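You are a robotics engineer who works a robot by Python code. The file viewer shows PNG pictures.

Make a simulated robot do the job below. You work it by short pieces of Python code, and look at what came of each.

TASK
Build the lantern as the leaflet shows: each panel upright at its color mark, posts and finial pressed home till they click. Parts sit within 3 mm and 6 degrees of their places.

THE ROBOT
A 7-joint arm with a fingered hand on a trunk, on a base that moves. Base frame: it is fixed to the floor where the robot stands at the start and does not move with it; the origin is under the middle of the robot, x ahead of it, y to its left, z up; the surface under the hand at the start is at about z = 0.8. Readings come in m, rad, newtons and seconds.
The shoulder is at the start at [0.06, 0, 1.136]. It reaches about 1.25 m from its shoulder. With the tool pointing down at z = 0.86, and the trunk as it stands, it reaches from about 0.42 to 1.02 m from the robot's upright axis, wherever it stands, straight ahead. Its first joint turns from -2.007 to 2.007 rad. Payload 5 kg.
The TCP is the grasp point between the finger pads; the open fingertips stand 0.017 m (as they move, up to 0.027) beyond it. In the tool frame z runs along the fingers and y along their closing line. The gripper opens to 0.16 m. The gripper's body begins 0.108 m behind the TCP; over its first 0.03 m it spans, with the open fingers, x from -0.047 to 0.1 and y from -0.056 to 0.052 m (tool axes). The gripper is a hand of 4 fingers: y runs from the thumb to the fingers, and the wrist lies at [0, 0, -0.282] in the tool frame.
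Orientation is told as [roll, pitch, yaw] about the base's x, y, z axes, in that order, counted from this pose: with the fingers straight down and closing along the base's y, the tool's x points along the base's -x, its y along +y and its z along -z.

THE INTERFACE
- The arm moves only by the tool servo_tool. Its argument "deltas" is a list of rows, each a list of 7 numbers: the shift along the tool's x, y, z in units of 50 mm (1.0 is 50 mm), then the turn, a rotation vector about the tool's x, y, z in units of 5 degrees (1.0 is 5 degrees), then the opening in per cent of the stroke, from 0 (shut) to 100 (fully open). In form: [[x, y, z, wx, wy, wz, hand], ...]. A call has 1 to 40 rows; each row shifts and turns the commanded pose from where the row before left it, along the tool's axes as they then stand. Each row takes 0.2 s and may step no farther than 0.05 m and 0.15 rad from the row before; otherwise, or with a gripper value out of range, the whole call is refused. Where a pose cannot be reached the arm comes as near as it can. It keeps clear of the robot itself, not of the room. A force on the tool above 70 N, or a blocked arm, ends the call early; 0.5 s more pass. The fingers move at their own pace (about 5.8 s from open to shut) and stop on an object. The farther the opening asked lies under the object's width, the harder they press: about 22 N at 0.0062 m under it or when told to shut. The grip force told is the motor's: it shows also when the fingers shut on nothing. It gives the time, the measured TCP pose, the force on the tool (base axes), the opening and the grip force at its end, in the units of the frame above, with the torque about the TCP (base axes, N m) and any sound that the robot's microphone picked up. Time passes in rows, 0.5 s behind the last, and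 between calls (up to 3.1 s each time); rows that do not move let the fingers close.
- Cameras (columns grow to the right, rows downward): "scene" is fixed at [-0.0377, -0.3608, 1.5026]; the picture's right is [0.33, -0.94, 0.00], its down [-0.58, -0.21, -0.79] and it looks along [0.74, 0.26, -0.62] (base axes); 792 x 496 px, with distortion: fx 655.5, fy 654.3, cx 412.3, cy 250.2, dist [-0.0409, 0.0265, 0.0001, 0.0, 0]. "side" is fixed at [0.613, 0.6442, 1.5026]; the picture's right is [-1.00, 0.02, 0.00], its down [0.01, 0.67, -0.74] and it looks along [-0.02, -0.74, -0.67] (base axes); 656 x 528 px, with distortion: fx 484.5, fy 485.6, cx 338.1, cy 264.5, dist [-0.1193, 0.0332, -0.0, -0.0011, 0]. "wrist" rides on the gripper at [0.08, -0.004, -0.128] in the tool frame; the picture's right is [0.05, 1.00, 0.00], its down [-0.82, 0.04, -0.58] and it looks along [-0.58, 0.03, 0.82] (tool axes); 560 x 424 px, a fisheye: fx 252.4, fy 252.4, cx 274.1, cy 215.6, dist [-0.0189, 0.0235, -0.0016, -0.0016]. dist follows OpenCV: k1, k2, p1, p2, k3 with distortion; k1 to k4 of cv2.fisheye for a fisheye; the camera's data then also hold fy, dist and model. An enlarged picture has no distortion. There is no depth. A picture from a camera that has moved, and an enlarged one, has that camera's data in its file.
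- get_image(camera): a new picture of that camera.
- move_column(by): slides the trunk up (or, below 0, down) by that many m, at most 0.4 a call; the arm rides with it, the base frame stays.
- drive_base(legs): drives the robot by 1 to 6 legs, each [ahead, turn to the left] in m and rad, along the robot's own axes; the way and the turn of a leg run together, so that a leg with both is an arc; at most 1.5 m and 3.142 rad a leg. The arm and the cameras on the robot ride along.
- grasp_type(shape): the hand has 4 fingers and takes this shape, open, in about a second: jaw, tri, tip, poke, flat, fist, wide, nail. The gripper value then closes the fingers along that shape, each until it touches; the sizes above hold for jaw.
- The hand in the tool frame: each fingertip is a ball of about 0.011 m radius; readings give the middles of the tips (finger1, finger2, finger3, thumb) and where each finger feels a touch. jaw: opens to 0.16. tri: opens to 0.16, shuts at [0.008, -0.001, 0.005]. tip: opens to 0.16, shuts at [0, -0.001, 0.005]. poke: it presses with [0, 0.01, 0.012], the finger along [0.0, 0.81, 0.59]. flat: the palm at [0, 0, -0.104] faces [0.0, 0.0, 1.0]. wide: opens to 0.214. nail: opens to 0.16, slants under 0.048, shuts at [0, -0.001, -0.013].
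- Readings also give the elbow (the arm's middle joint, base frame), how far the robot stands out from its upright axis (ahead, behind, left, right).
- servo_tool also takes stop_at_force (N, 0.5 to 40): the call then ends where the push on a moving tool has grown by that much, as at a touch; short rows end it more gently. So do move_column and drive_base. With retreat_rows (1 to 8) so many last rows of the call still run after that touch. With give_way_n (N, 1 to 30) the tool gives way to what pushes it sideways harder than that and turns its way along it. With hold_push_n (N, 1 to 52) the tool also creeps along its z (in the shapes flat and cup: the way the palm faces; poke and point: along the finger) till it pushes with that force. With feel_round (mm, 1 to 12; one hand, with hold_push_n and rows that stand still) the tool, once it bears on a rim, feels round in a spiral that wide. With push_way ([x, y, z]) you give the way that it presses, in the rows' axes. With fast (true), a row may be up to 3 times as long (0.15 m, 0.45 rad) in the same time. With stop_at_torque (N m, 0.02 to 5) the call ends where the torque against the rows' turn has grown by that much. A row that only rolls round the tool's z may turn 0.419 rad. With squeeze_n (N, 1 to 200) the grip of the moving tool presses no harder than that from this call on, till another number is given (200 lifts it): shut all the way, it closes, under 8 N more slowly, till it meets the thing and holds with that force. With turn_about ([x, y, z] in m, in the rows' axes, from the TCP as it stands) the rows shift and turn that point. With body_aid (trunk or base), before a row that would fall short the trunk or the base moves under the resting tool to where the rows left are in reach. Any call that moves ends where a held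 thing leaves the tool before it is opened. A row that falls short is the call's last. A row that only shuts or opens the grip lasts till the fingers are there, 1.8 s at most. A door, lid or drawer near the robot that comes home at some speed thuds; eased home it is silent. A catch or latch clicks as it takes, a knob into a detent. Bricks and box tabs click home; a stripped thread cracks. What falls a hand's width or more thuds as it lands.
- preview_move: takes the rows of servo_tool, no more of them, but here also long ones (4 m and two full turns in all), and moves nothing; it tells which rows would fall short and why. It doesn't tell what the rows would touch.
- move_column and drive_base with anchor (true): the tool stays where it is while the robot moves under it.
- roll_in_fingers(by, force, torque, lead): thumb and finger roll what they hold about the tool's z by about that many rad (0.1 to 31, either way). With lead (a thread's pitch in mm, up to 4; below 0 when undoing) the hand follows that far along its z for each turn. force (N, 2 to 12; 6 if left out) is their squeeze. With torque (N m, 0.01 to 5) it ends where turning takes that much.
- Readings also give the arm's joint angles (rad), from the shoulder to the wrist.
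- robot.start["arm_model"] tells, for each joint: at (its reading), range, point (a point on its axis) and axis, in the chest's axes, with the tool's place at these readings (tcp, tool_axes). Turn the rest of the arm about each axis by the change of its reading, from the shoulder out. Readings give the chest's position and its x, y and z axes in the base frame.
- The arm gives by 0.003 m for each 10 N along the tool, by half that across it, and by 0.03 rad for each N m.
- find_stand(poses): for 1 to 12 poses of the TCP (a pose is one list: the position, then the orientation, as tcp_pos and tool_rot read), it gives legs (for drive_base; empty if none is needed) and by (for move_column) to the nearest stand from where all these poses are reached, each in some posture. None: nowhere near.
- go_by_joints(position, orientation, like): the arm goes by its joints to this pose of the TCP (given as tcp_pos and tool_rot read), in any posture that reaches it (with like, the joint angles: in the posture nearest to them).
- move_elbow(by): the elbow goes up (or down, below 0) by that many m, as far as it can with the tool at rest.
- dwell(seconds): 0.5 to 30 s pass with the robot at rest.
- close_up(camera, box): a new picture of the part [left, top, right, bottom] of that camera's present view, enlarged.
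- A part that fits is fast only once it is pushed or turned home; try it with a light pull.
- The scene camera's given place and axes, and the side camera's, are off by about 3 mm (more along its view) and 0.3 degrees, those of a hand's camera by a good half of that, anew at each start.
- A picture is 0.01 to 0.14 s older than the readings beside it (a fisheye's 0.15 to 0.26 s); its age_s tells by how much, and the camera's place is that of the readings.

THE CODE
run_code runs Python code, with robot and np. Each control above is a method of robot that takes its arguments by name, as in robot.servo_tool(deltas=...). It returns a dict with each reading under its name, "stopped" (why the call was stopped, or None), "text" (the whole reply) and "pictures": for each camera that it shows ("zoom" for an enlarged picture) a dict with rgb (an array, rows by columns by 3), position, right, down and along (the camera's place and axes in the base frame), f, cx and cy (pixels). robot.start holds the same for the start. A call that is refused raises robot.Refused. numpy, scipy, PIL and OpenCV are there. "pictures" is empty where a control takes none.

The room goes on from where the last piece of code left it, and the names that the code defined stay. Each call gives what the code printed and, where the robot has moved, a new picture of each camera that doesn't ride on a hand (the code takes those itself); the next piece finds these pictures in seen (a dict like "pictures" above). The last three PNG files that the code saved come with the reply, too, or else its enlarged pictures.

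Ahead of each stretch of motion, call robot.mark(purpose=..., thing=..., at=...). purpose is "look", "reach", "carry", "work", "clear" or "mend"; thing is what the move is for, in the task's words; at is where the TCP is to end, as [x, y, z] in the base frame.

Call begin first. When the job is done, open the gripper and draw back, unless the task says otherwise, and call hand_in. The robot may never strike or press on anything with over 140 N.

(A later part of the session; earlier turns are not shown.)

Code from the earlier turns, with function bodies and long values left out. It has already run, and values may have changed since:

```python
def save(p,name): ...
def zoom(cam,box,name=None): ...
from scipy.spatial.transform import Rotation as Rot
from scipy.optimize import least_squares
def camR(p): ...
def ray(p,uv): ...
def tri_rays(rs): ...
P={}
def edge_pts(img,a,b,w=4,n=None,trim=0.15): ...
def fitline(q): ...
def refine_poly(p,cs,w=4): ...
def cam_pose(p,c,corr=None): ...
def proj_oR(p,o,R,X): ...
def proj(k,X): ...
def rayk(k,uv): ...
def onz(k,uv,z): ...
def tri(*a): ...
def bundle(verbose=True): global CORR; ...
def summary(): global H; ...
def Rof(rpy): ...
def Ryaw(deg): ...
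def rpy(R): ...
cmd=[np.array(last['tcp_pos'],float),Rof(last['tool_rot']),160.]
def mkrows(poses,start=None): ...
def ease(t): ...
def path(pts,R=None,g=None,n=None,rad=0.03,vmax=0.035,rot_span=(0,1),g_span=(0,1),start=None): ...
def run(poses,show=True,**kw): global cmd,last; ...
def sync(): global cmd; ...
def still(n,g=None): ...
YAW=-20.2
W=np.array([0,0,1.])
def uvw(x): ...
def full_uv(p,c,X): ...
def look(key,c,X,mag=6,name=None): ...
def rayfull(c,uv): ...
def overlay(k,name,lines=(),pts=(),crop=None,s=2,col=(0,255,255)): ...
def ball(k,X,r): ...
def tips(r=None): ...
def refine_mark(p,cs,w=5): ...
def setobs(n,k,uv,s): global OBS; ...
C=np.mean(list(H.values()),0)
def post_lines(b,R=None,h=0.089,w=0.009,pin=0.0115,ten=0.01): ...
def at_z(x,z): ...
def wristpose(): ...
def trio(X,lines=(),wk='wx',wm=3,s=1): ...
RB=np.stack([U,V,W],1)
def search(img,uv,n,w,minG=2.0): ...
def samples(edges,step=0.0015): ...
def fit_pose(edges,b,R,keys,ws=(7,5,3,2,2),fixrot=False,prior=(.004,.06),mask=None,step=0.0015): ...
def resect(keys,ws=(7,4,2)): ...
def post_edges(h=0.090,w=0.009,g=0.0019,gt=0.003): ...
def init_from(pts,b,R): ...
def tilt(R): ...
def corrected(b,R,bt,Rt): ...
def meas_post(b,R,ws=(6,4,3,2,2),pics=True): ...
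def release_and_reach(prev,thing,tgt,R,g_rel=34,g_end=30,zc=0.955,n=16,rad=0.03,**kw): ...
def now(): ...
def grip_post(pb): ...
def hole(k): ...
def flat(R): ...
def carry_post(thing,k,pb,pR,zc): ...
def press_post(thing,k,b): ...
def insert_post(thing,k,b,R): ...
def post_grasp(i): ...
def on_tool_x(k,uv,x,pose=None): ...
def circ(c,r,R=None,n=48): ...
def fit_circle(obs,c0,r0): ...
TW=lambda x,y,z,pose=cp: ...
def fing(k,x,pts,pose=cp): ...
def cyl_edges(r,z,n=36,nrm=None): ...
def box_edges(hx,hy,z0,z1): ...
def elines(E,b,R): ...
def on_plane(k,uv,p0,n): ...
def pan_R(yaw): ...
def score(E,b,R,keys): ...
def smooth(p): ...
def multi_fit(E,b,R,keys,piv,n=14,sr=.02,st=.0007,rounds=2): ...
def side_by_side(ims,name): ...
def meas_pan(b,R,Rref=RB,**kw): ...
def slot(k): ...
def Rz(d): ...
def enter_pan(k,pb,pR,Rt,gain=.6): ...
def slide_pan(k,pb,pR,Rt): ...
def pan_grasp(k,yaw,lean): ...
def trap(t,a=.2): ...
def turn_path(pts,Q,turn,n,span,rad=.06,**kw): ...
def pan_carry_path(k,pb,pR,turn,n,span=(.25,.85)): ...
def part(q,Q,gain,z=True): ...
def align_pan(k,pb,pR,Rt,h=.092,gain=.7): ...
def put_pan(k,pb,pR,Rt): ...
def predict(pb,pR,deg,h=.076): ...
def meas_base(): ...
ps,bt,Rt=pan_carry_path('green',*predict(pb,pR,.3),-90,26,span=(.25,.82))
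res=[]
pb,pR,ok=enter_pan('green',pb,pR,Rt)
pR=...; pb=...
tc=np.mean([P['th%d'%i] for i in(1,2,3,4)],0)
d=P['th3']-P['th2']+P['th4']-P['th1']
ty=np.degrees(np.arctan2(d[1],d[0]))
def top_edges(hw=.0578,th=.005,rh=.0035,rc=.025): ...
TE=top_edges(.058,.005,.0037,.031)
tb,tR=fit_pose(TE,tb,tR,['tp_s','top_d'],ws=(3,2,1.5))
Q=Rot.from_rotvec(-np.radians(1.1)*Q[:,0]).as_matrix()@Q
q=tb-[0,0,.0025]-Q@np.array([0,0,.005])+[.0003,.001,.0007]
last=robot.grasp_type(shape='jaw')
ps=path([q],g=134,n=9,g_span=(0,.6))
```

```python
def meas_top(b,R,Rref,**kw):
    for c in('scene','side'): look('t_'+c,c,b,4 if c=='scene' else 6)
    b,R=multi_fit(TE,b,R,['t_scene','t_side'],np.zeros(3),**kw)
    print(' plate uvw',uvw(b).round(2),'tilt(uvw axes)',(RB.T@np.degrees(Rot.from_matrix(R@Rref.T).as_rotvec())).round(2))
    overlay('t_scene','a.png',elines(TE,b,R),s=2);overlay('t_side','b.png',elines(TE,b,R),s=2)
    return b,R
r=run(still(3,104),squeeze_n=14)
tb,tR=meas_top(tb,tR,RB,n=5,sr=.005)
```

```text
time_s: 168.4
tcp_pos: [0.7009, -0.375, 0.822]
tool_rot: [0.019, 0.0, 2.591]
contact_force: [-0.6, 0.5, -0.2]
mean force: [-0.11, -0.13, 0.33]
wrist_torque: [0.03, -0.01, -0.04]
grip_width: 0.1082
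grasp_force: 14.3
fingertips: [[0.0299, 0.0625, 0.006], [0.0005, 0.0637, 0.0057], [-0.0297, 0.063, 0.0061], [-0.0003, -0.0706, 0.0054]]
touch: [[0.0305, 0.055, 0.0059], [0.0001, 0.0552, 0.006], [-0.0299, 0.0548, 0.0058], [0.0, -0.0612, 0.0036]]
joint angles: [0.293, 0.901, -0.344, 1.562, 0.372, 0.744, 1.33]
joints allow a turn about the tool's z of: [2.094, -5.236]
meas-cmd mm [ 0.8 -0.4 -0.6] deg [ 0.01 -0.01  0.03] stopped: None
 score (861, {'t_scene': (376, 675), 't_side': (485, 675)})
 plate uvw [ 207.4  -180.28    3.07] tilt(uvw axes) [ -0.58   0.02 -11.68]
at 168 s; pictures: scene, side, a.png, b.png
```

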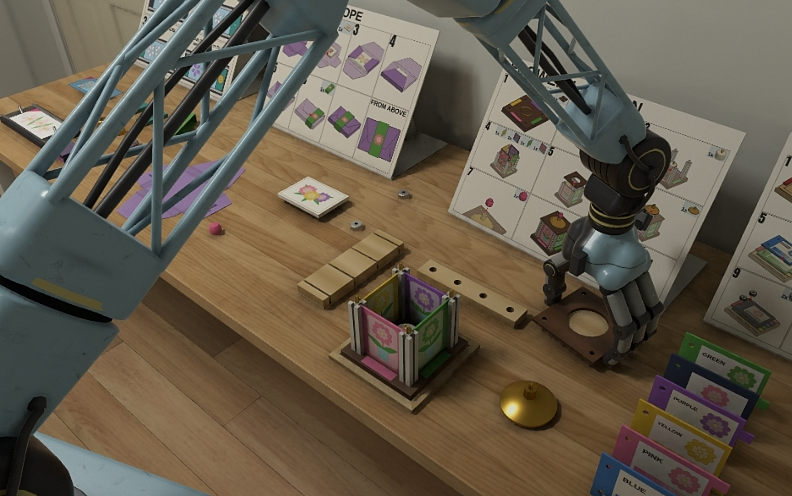

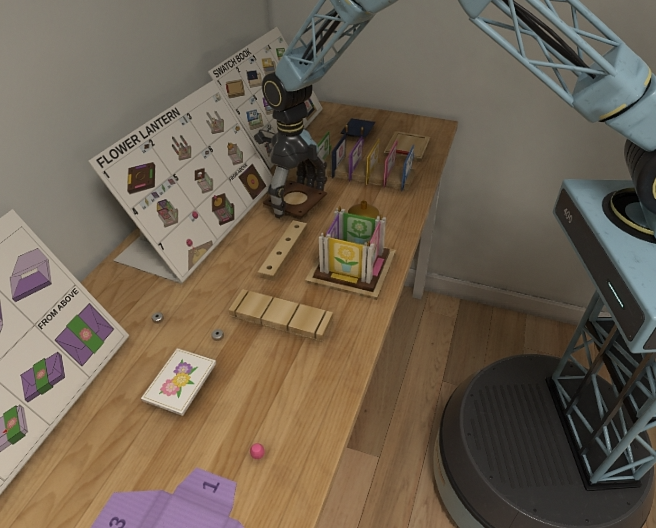

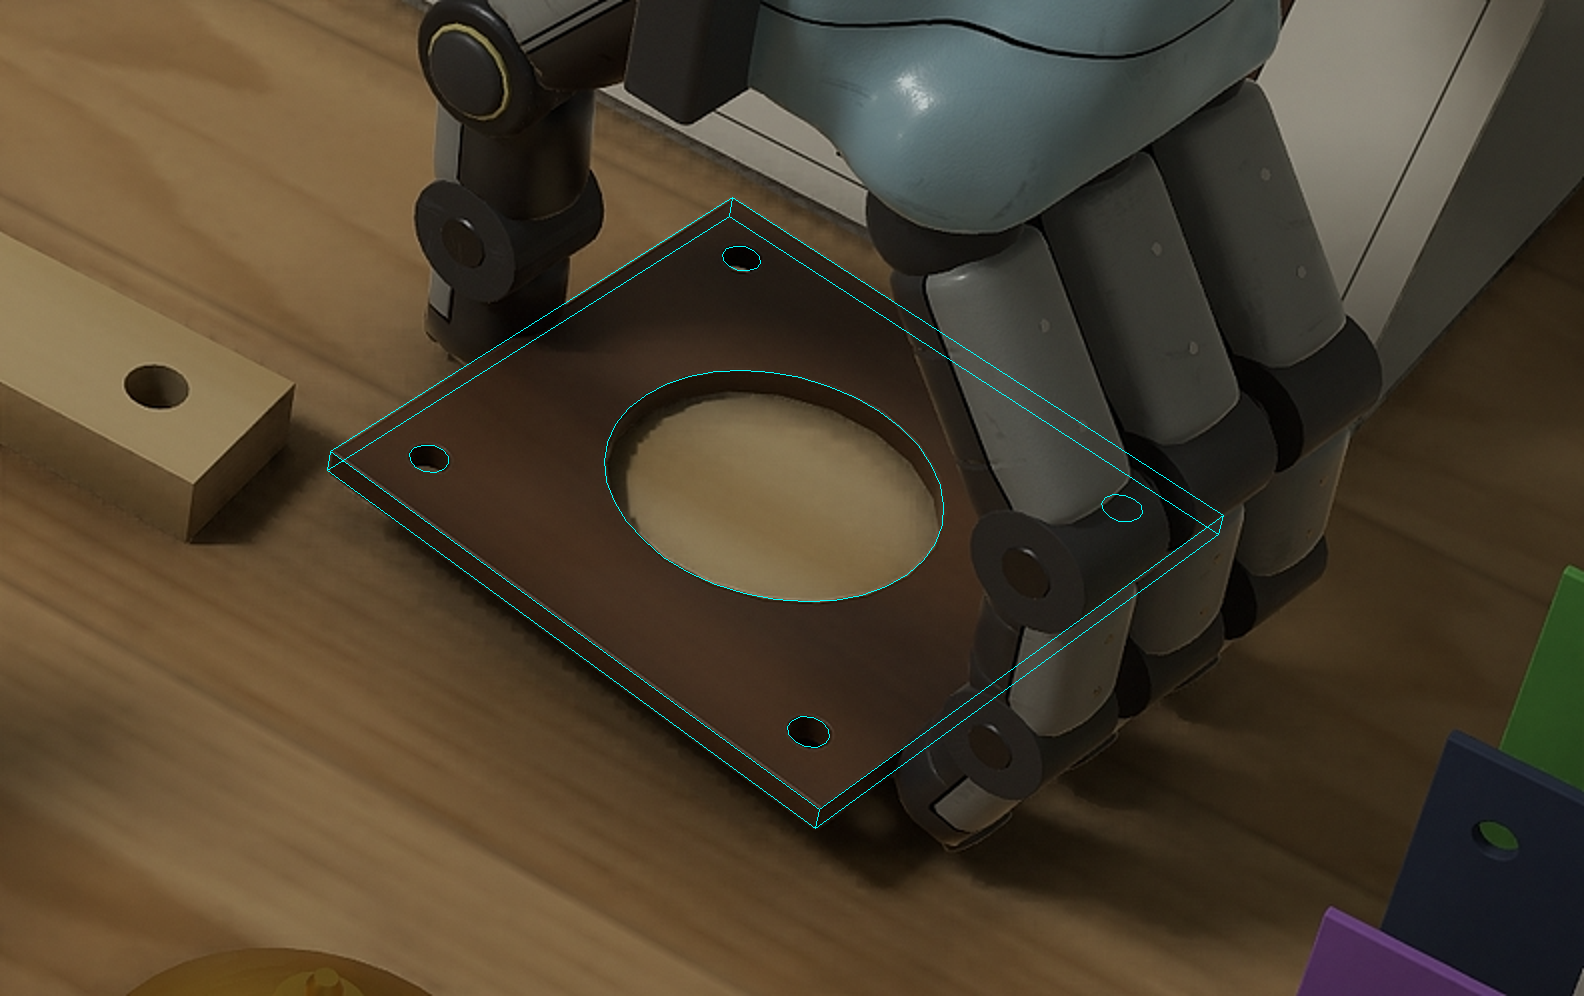

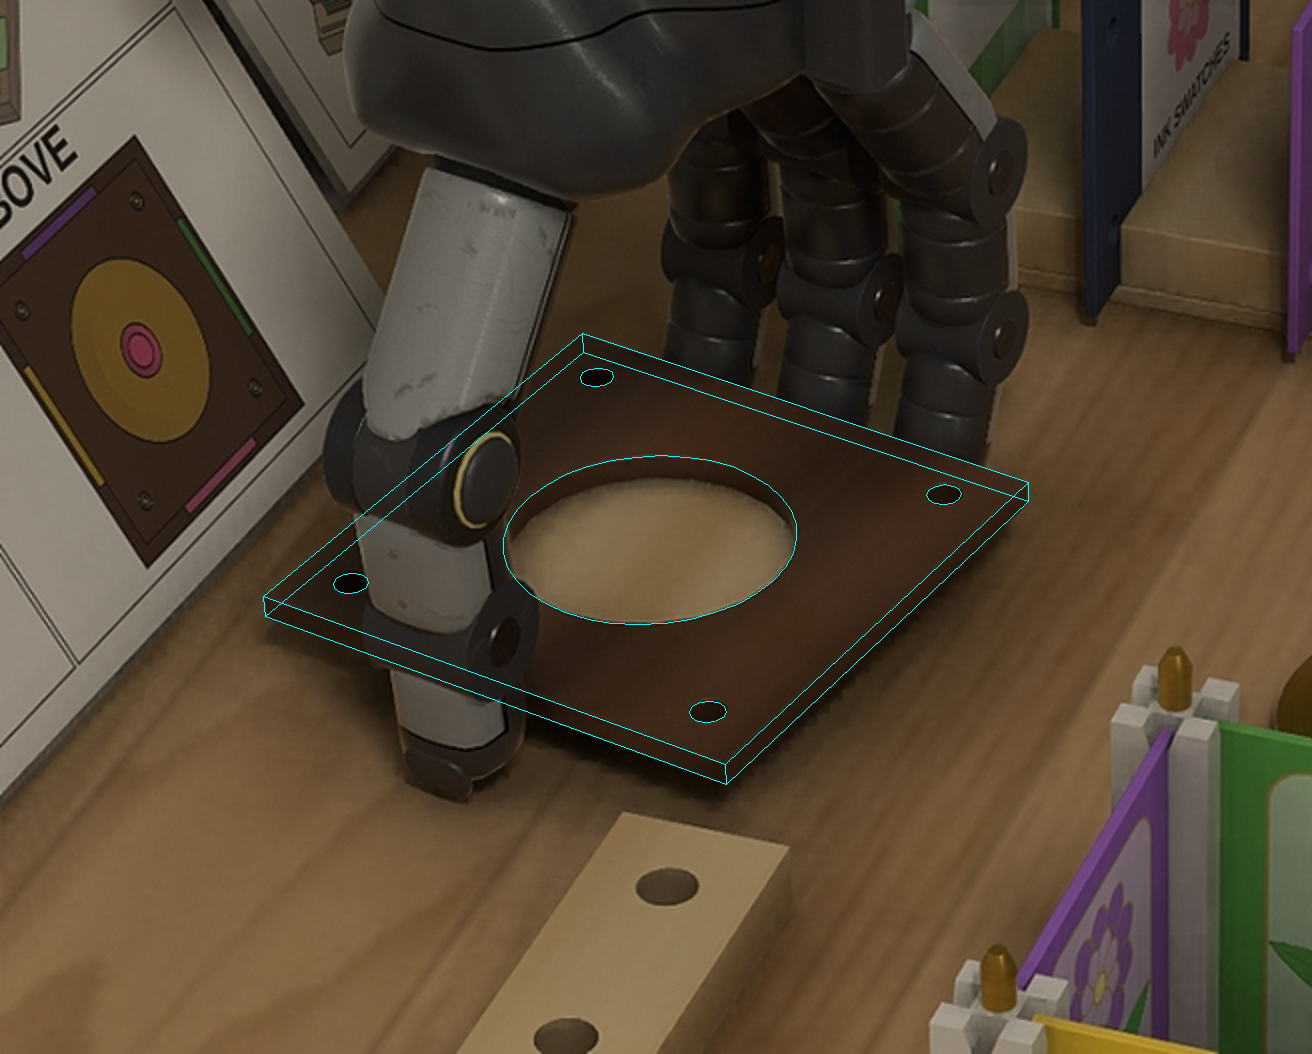

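```python
Bc,BR=meas_base()
TOP=at_z(Bc,C[2]+.095);bt=TOP+[0,0,.017];q,Q=corrected(tb,tR,bt,flat(BR))
robot.mark(purpose='carry',thing='top plate',at=[float(a) for a in q-[0,0,.017]])
ps=path([at_z(cmd[0],.965),at_z(q,.965),q],R=Q,n=24,rad=.06,rot_span=(.2,.8))
r=run(ps+[ps[-1]])
tb,tR=meas_top(bt,flat(BR),flat(BR),n=6,sr=.008);print('off',RB.T@(tb-TOP)*1000)
```

```text
fit {'b_scene': (1586, 0.98), 'b_side': (1579, 0.97)}
 base [-0.67 -0.52 -0.  ] [ 0.    0.   -0.08]
time_s: 173.7
tcp_pos: [0.5681, -0.1362, 0.9311]
tool_rot: [0.01, 0.0, 2.796]
contact_force: [-0.6, 0.5, -0.7]
wrist_torque: [-0.02, 0.03, -0.01]
grip_width: 0.1073
grasp_force: 11.2
fingertips: [[0.0299, 0.0625, 0.006], [0.0005, 0.0637, 0.0057], [-0.0297, 0.063, 0.0061], [0.0004, -0.0712, 0.0036]]
touch: [[0.0303, 0.0549, 0.0055], [-0.0004, 0.0556, 0.0058], [-0.0304, 0.0551, 0.0053], [0.0002, -0.0612, 0.0034]]
joint angles: [-0.038, 0.433, -0.346, 2.159, 0.244, 0.586, 1.436]
joints allow a turn about the tool's z of: [2.443, -5.76]
meas-cmd mm [ 0.8 -1.8 -0.4] deg [-0.06 -0.02  0.18] stopped: None
 score (785, {'t_scene': (328, 675), 't_side': (457, 675)})
 plate uvw [ -0.65  -0.3  111.08] tilt(uvw axes) [-0.1   0.21  0.01]
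off [ 0.0168  0.2242 16.0788]
at 174 s; pictures: scene, side, a.png, b.png
```

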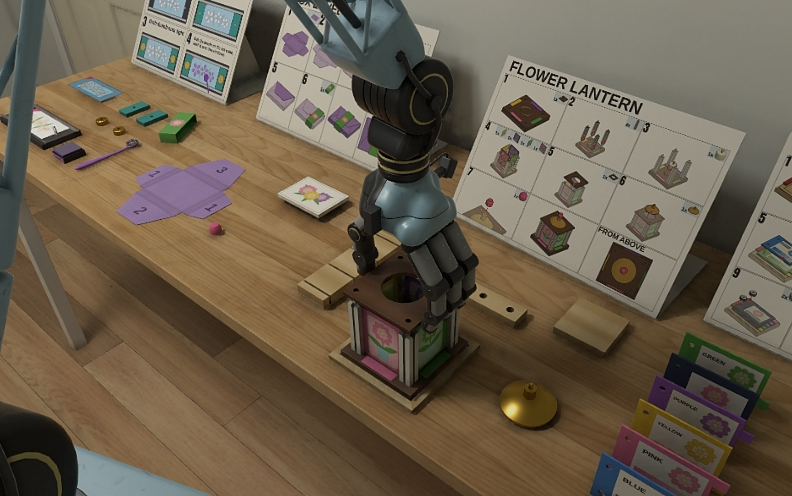

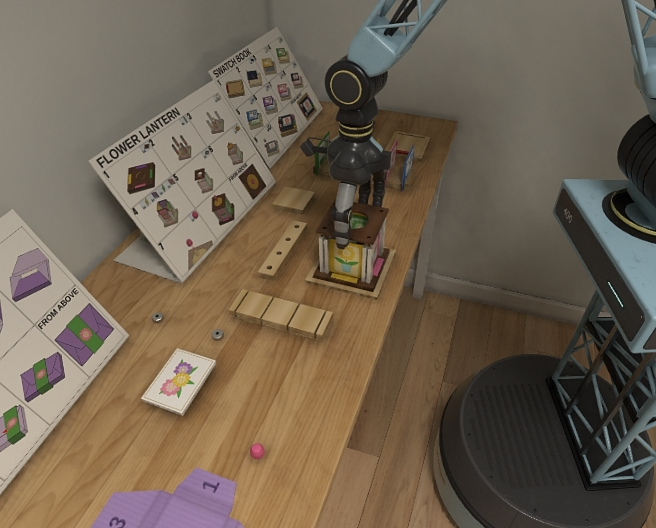

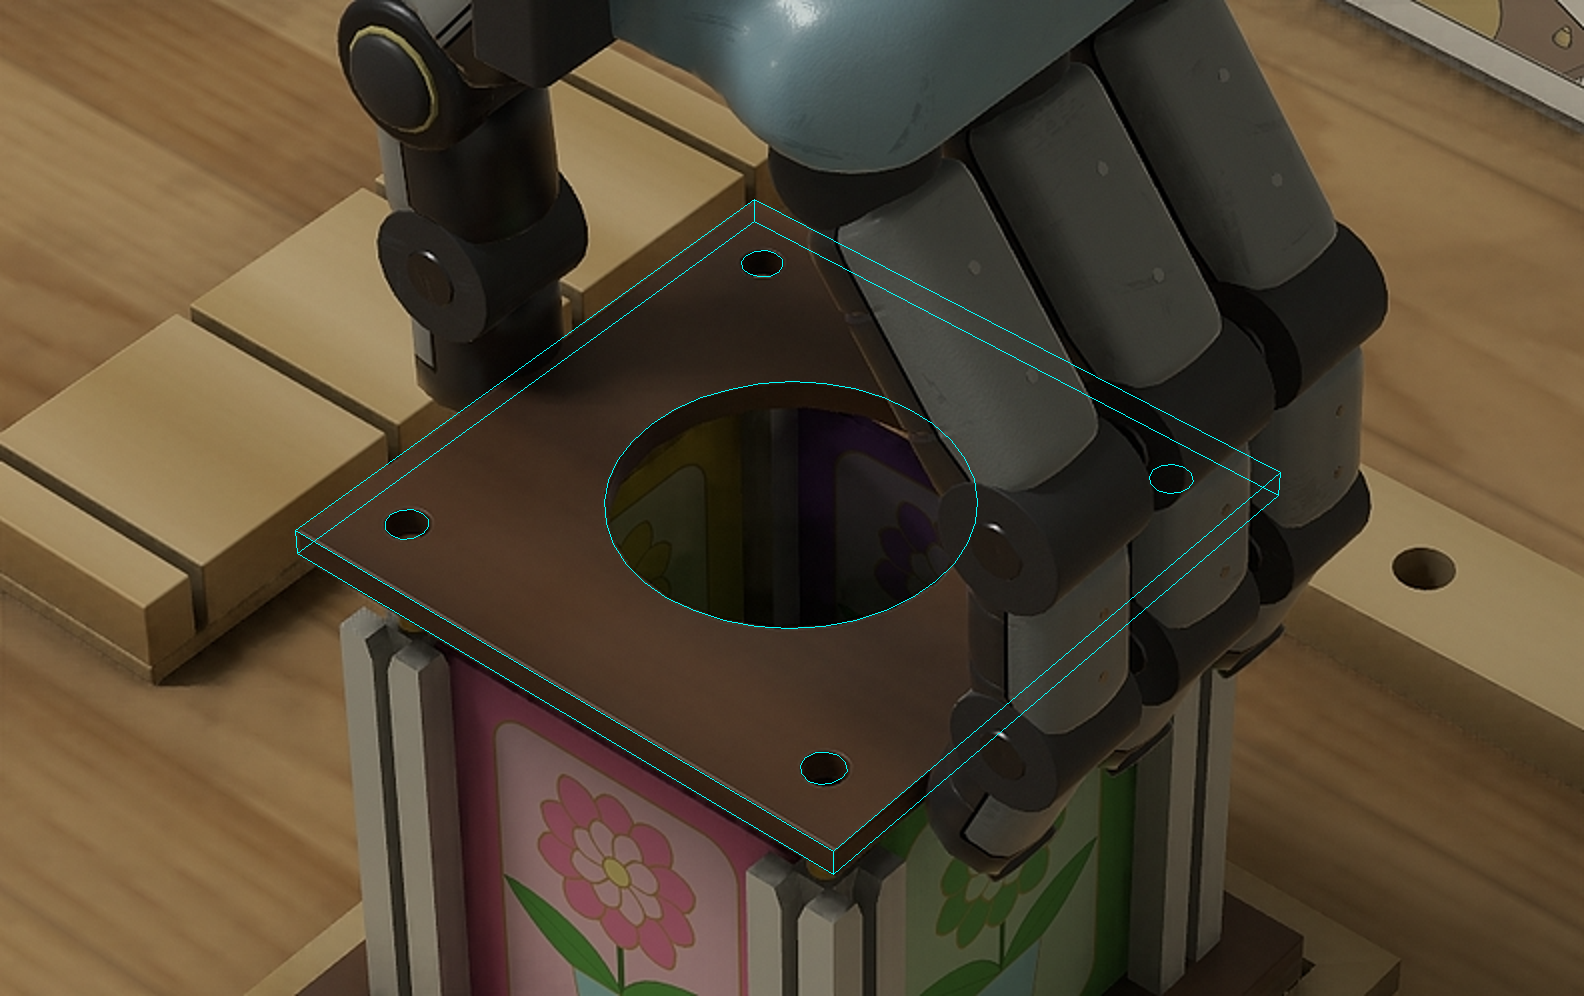

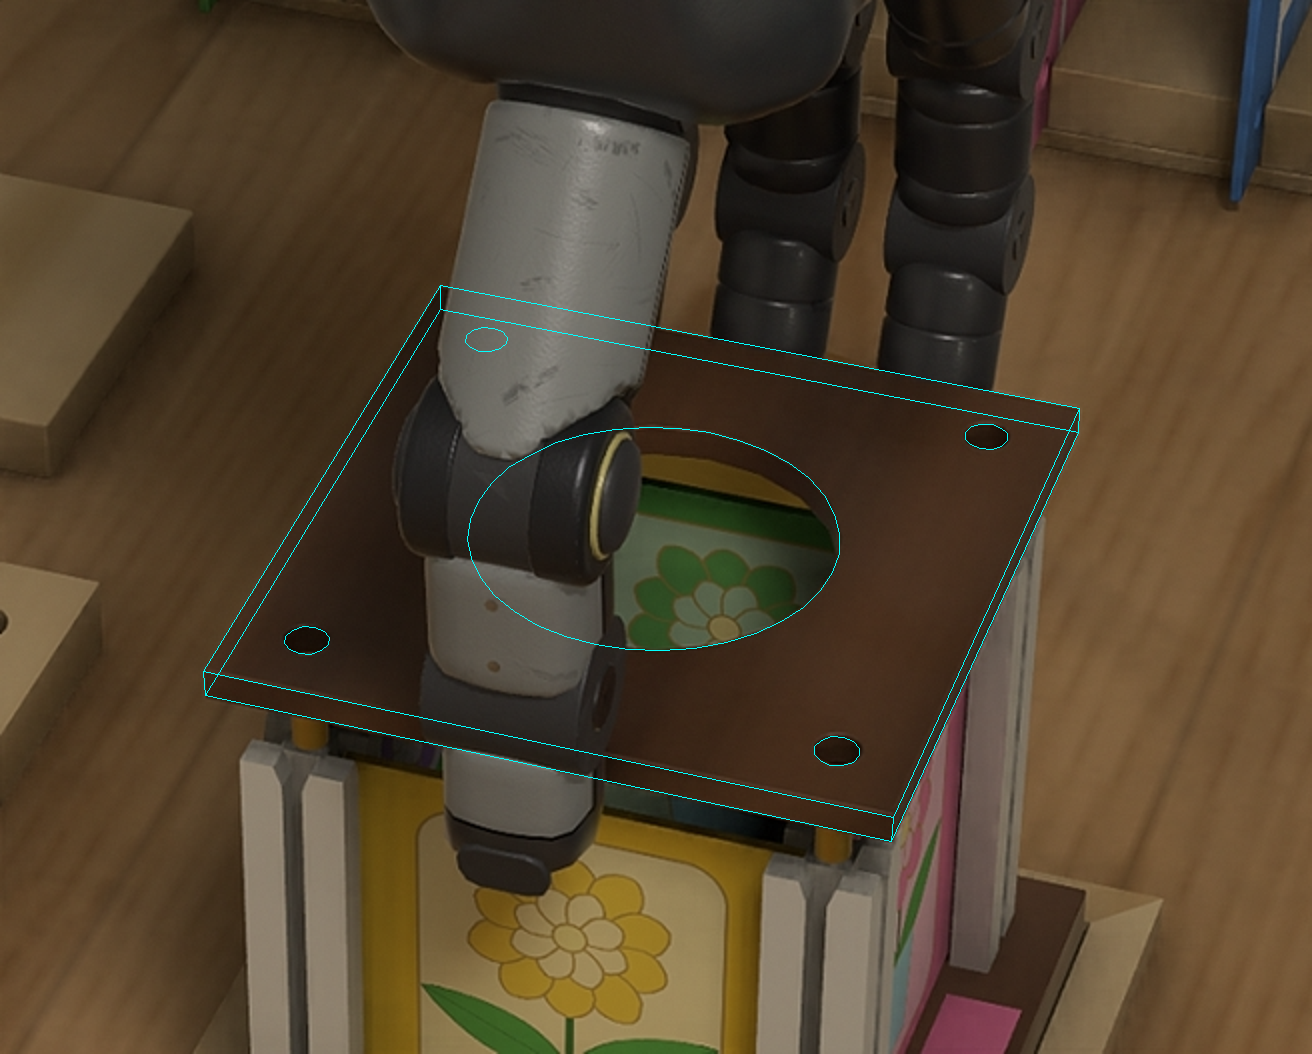

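```python
p0=cmd[0].copy();z0=last['tcp_pos'][2]
r=run([(p0-[0,0,z],cmd[1],cmd[2]) for z in(.002,.005,.008,.011,.0135,.0155,.017)],stop_at_force=5)
tb,tR=meas_top(TOP+[0,0,max(0,.016-(z0-last['tcp_pos'][2]))],flat(BR),flat(BR),n=6,sr=.005);print('off',RB.T@(tb-TOP)*1000)
```

```text
time_s: 175.6
tcp_pos: [0.5669, -0.1358, 0.9142]
tool_rot: [0.01, 0.002, 2.796]
contact_force: [-1.0, 0.6, 2.5]
wrist_torque: [-0.02, 0.01, 0.02]
grip_width: 0.1071
grasp_force: 11.1
fingertips: [[0.0299, 0.0625, 0.006], [0.0005, 0.0637, 0.0057], [-0.0297, 0.063, 0.0061], [0.0004, -0.0712, 0.0036]]
touch: [[0.0305, 0.0548, 0.0056], [-0.0003, 0.0546, 0.0063], [-0.0295, 0.055, 0.0062], [-0.0005, -0.0613, 0.0028]]
joint angles: [-0.026, 0.461, -0.332, 2.164, 0.262, 0.555, 1.422]
joints allow a turn about the tool's z of: [2.443, -5.76]
meas-cmd mm [-0.4 -1.4 -0.3] deg [-0.1  -0.12  0.18] stopped: None
 score (835, {'t_scene': (362, 675), 't_side': (473, 675)})
 plate uvw [-0.72 -0.11 95.7 ] tilt(uvw axes) [-0.14  0.01  0.04]
off [-0.0482  0.4074  0.6976]
at 176 s; pictures: scene, side, a.png, b.png
```

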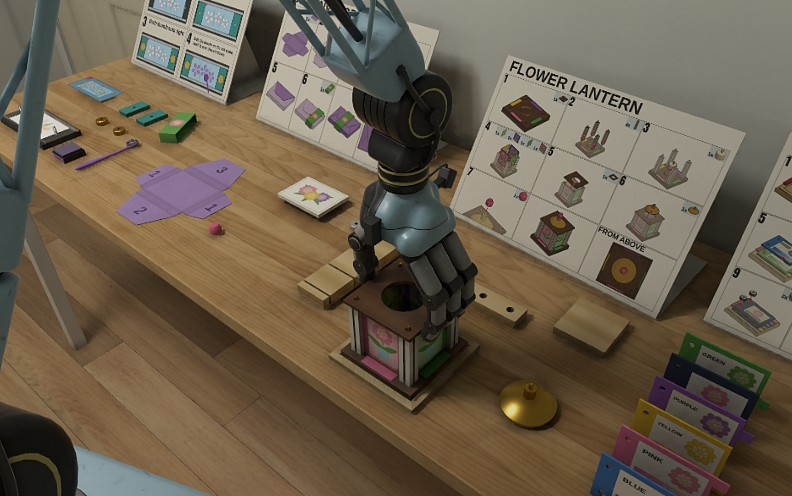

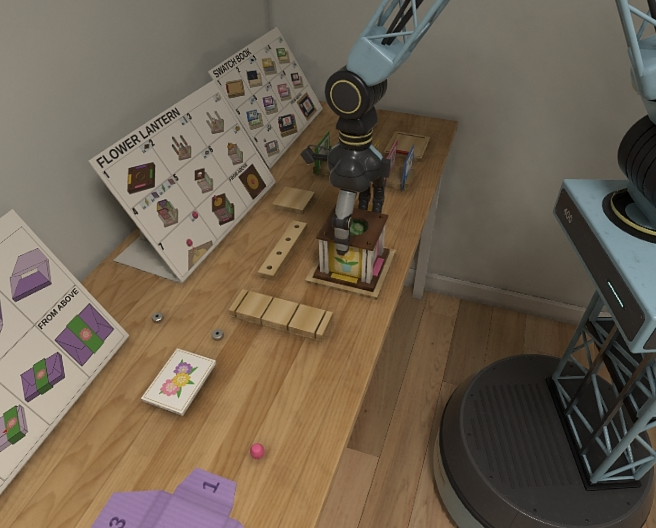

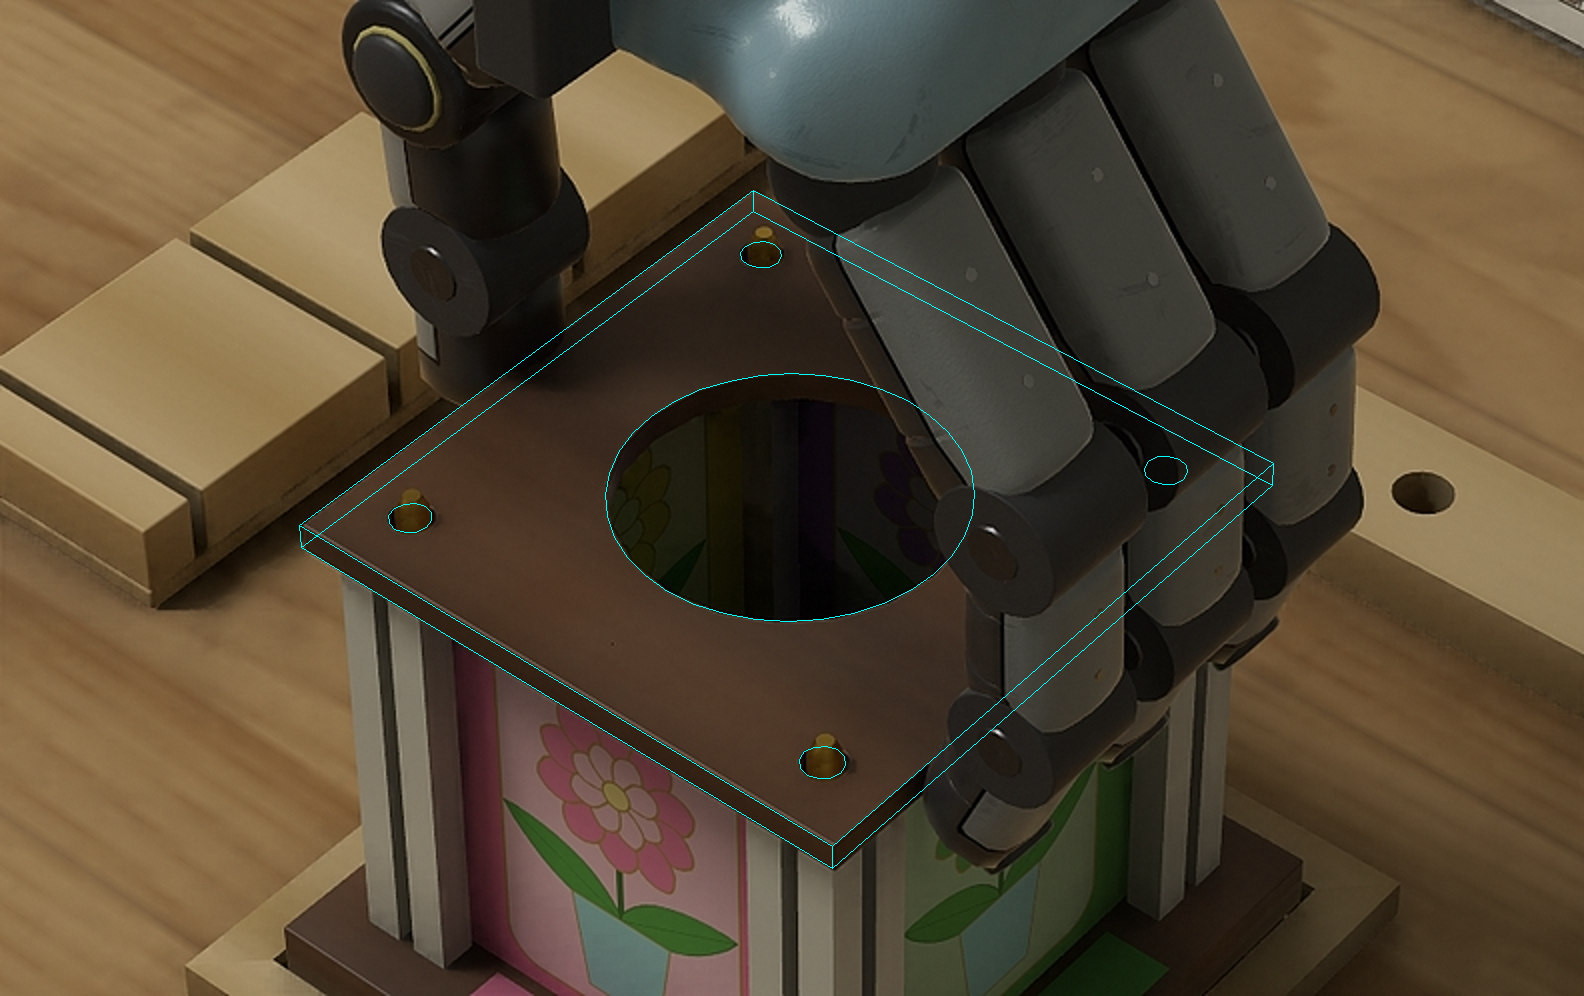

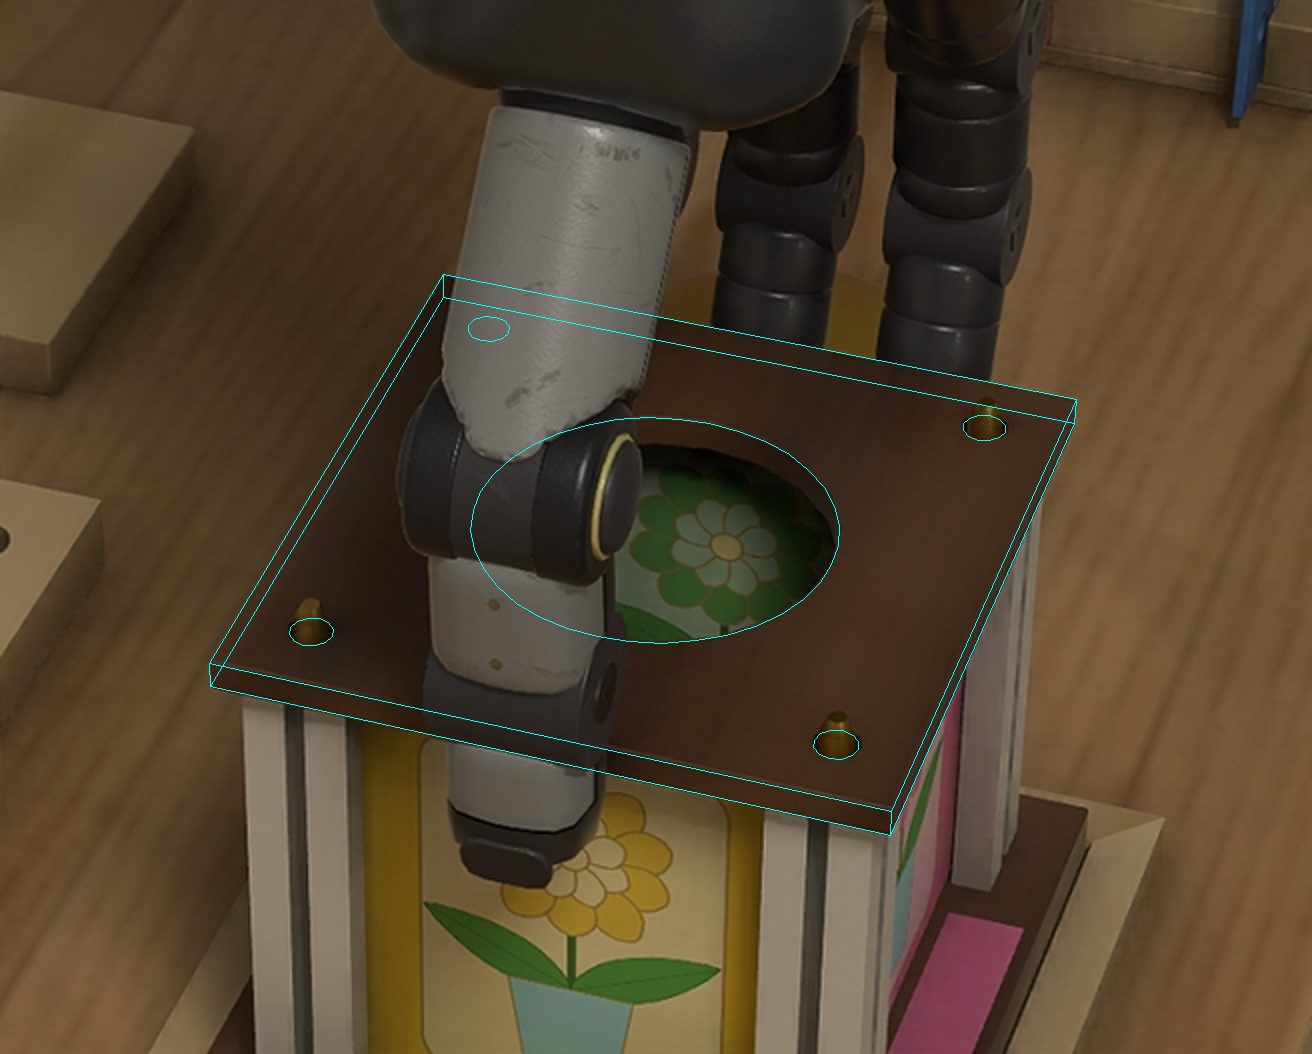

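```python
dr,rr=fit_circle([('dome_s',[(207,228),(550,265),(360,109),(395,381),(250,143),(500,167),(500,352),(270,338)]),('dome_d',[(237,270),(422,270),(300,218),(330,323),(365,219)])],at_z(P['domepin'],.81),.036)
DOME=at_z(dr,.8)
def z_on_axis(k,uv,c,r):
    return least_squares(lambda z:np.linalg.norm((onz(k,uv,z[0])-c)[:2])-r,[c[2]],x_scale=.001).x[0]
print('stem top',z_on_axis('dome_s',(392,183),at_z(dr,.83),.008),'stem base',z_on_axis('dome_s',(385,228),at_z(dr,.815),.008),'rim bottom',z_on_axis('dome_s',(395,389),at_z(dr,.80),rr))
DM=[(.036,.0065),(.036,.0095),(.008,.0205),(.008,.036),(.003,.036),(.003,.043),(.002,.0455)]
dl=lambda b,R=RB:[circ(b+R[:,2]*z,r,R) for r,z in DM]
side_by_side([overlay('dome_s',None,dl(DOME),crop=[190,90,570,410],s=3),overlay('dome_d',None,dl(DOME),crop=[220,170,440,350],s=3)],'a.png')
FIN=at_z(P['fin'],.8)
FM=[(.006,0),(.0095,.005),(.0095,.011),(.0058,.0172)]
fl_=lambda b,R=RB:[circ(b+R[:,2]*z,r,R) for r,z in FM]
look('f_s','scene',FIN+[0,0,.009]);look('f_d','side',FIN+[0,0,.009])
def cropat(k,X,h=60):
    u,v=proj(k,X);return [u-h,v-h,u+h,v+h]
side_by_side([overlay(k,None,L,crop=cropat(k,FIN+[0,0,.009]),s=4) for L in([],fl_(FIN)) for k in('f_s','f_d')],'b.png')
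```

```text
circle [ 0.5332 -0.3191  0.8086  0.0379] [  30.7 -188.3   -8.3] [-0.1  0.3  0.3 -0.  -0.2 -0.4 -0.2 -0.   0.4  0.1 -0.6 -0.1  0.5]
stem top 0.8380052682203709 stem base 0.8228648760108701 rim bottom 0.8058404985258666
at 176 s; pictures: a.png, b.png
```

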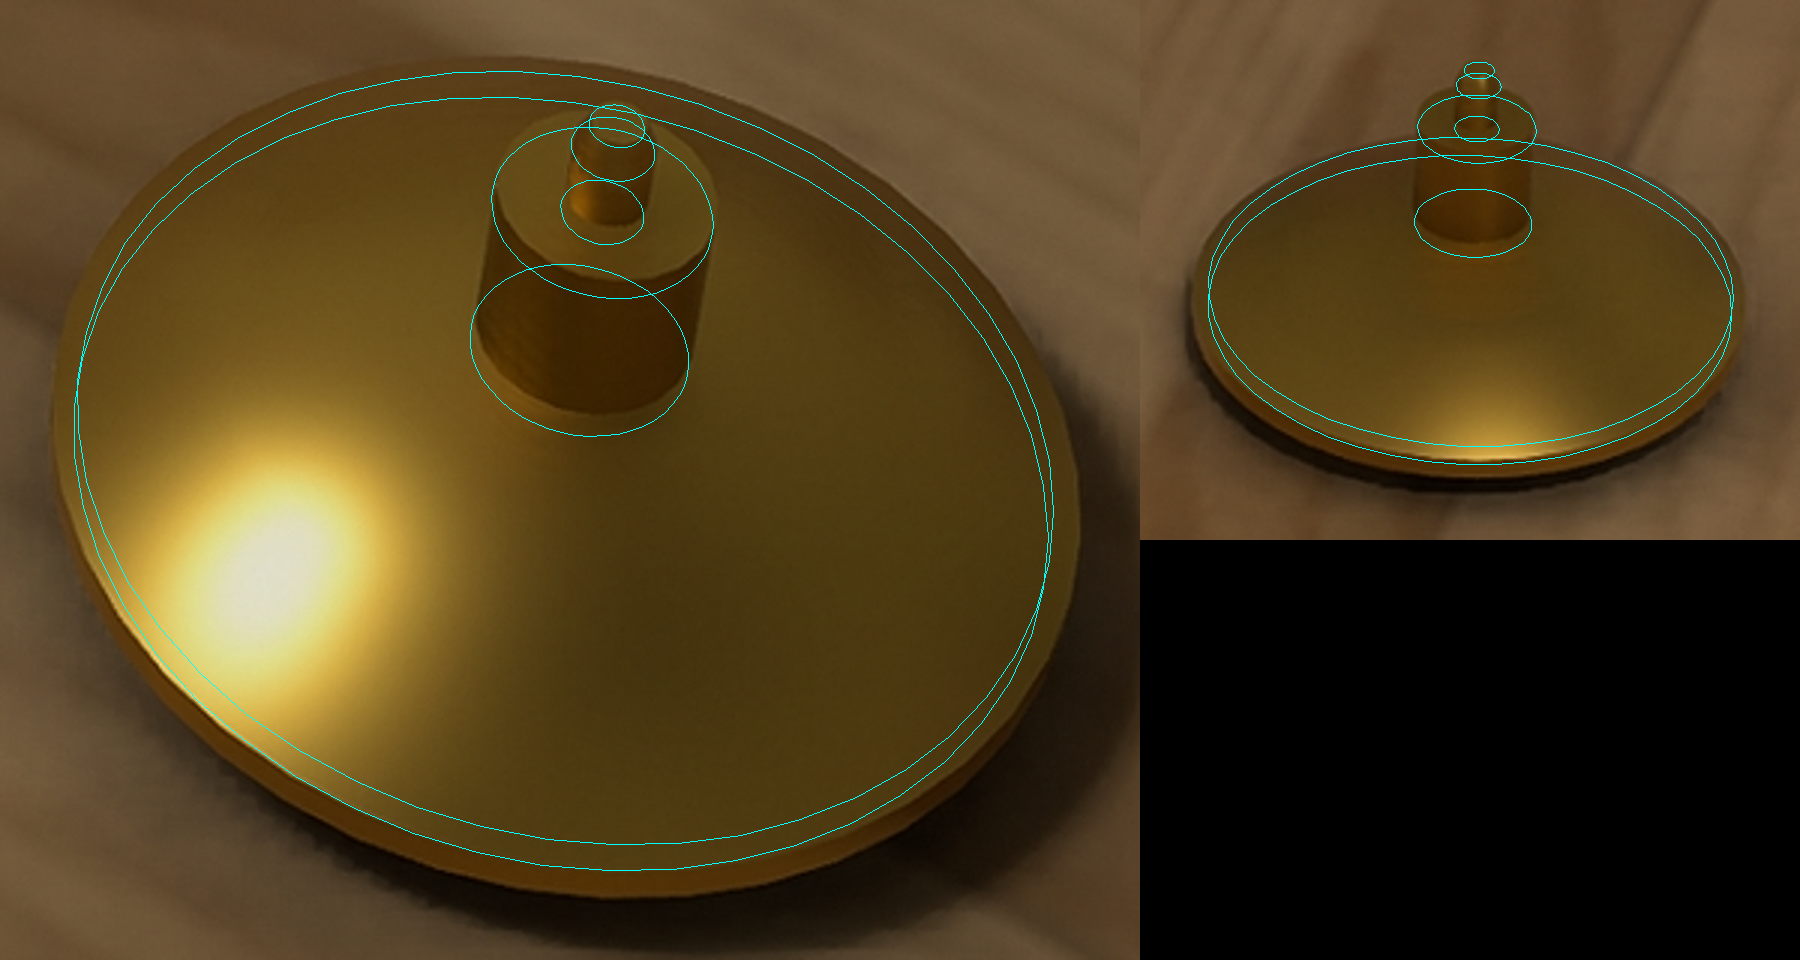

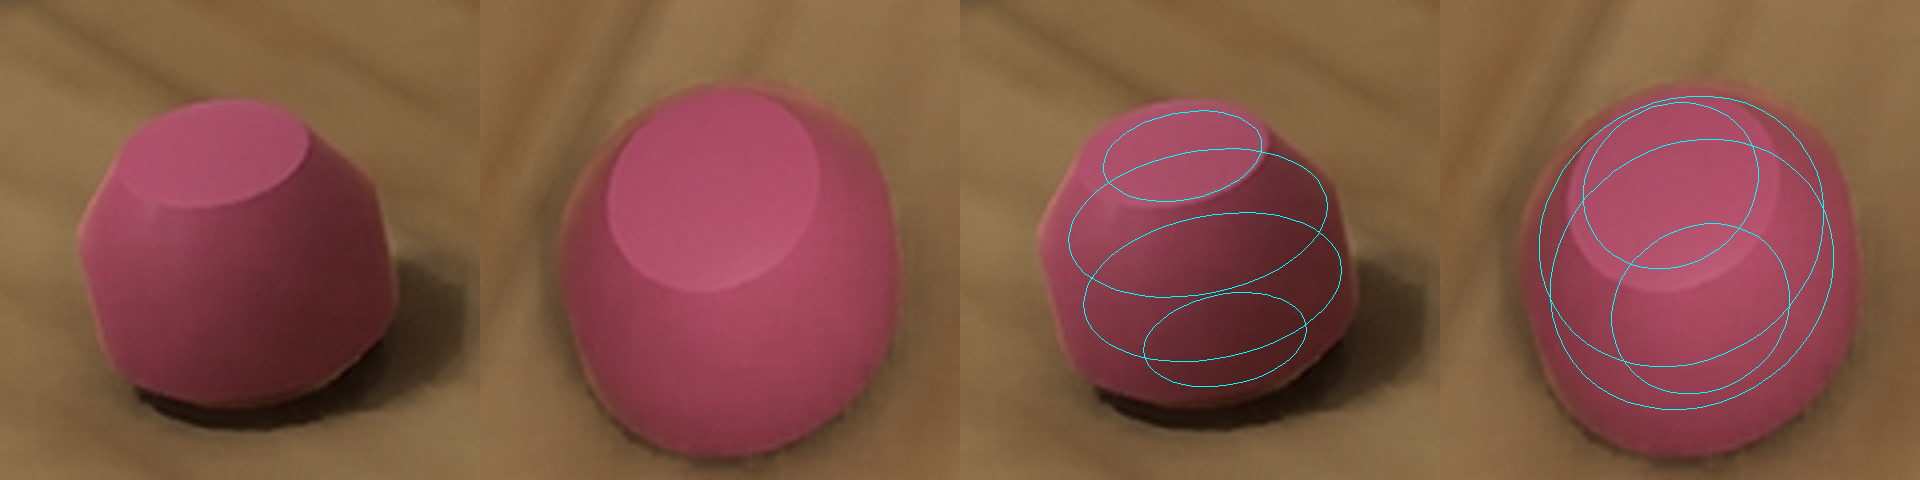

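```python
DM=[(.038,.0058),(.038,.0086),(.008,.0229),(.008,.038),(.003,.038),(.003,.0435),(.002,.0457)]
def leanR(yaw,deg):
    R=Ryaw(yaw);return Rot.from_rotvec(-np.radians(deg)*R[:,0]).as_matrix()@R
Q=leanR(YAW-90,2.5);q=at_z(DOME,.8342)-Q@np.array([0,-.0003,.0045])+[.0004,.0006,.0005]
robot.mark(purpose='clear',thing='top plate',at=[float(a) for a in at_z(cmd[0],.97)])
run(still(1,128),show=False)
last=robot.grasp_type(shape='tip');cmd[2]=160.;print(last['fingertips'],last['stopped'])
robot.mark(purpose='reach',thing='dome',at=[float(a) for a in q])
ps=turn_path([at_z(cmd[0],.97),at_z(q,.96),q],Q,90,29,(.2,.7),rad=.035,g=30,g_span=(0,.85))
r=run(ps+[ps[-1]])
print(uvw(now()[0]),uvw(DOME),[uvw(x).round(1) for x in tips()])
trio(q-[0,0,.01],dl(DOME),s=2)
```

```text
meas-cmd mm [-0.2 -1.5 -0.3] deg [-0.06 -0.02  0.18] stopped: None
[[0.0309, 0.1239, -0.0143], [-0.0001, 0.0908, 0.0068], [-0.0303, 0.1215, -0.0122], [-0.0004, -0.0919, 0.0052]] None
time_s: 184.3
tcp_pos: [0.5335, -0.3208, 0.8377]
tool_rot: [0.044, -0.004, -1.922]
contact_force: [0.0, -0.2, 0.2]
wrist_torque: [0.0, 0.02, -0.02]
grip_width: 0.0301
grasp_force: 0.1
fingertips: [[0.0301, 0.1246, -0.0147], [-0.0003, 0.0264, 0.0057], [-0.03, 0.125, -0.0151], [-0.0003, -0.0284, 0.0037]]
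joint angles: [0.588, 0.618, -0.014, 2.084, 0.04, 0.4, -0.283]
joints allow a turn about the tool's z of: [4.189, -3.84]
meas-cmd mm [-0.2 -2.3 -1.5] deg [-0.22  0.06  0.08] stopped: None
[  32.8091 -190.7197   21.4879] [  30.7372 -188.2744  -16.8456] [array([ 155.4, -159.4,   40.9]), array([  58.3, -190. ,   16.3]), array([ 155.9, -219.5,   41.6]), array([   3.4, -190.1,   15.9])]
at 184 s; pictures: scene, side, a.png, b.png, c.png
```

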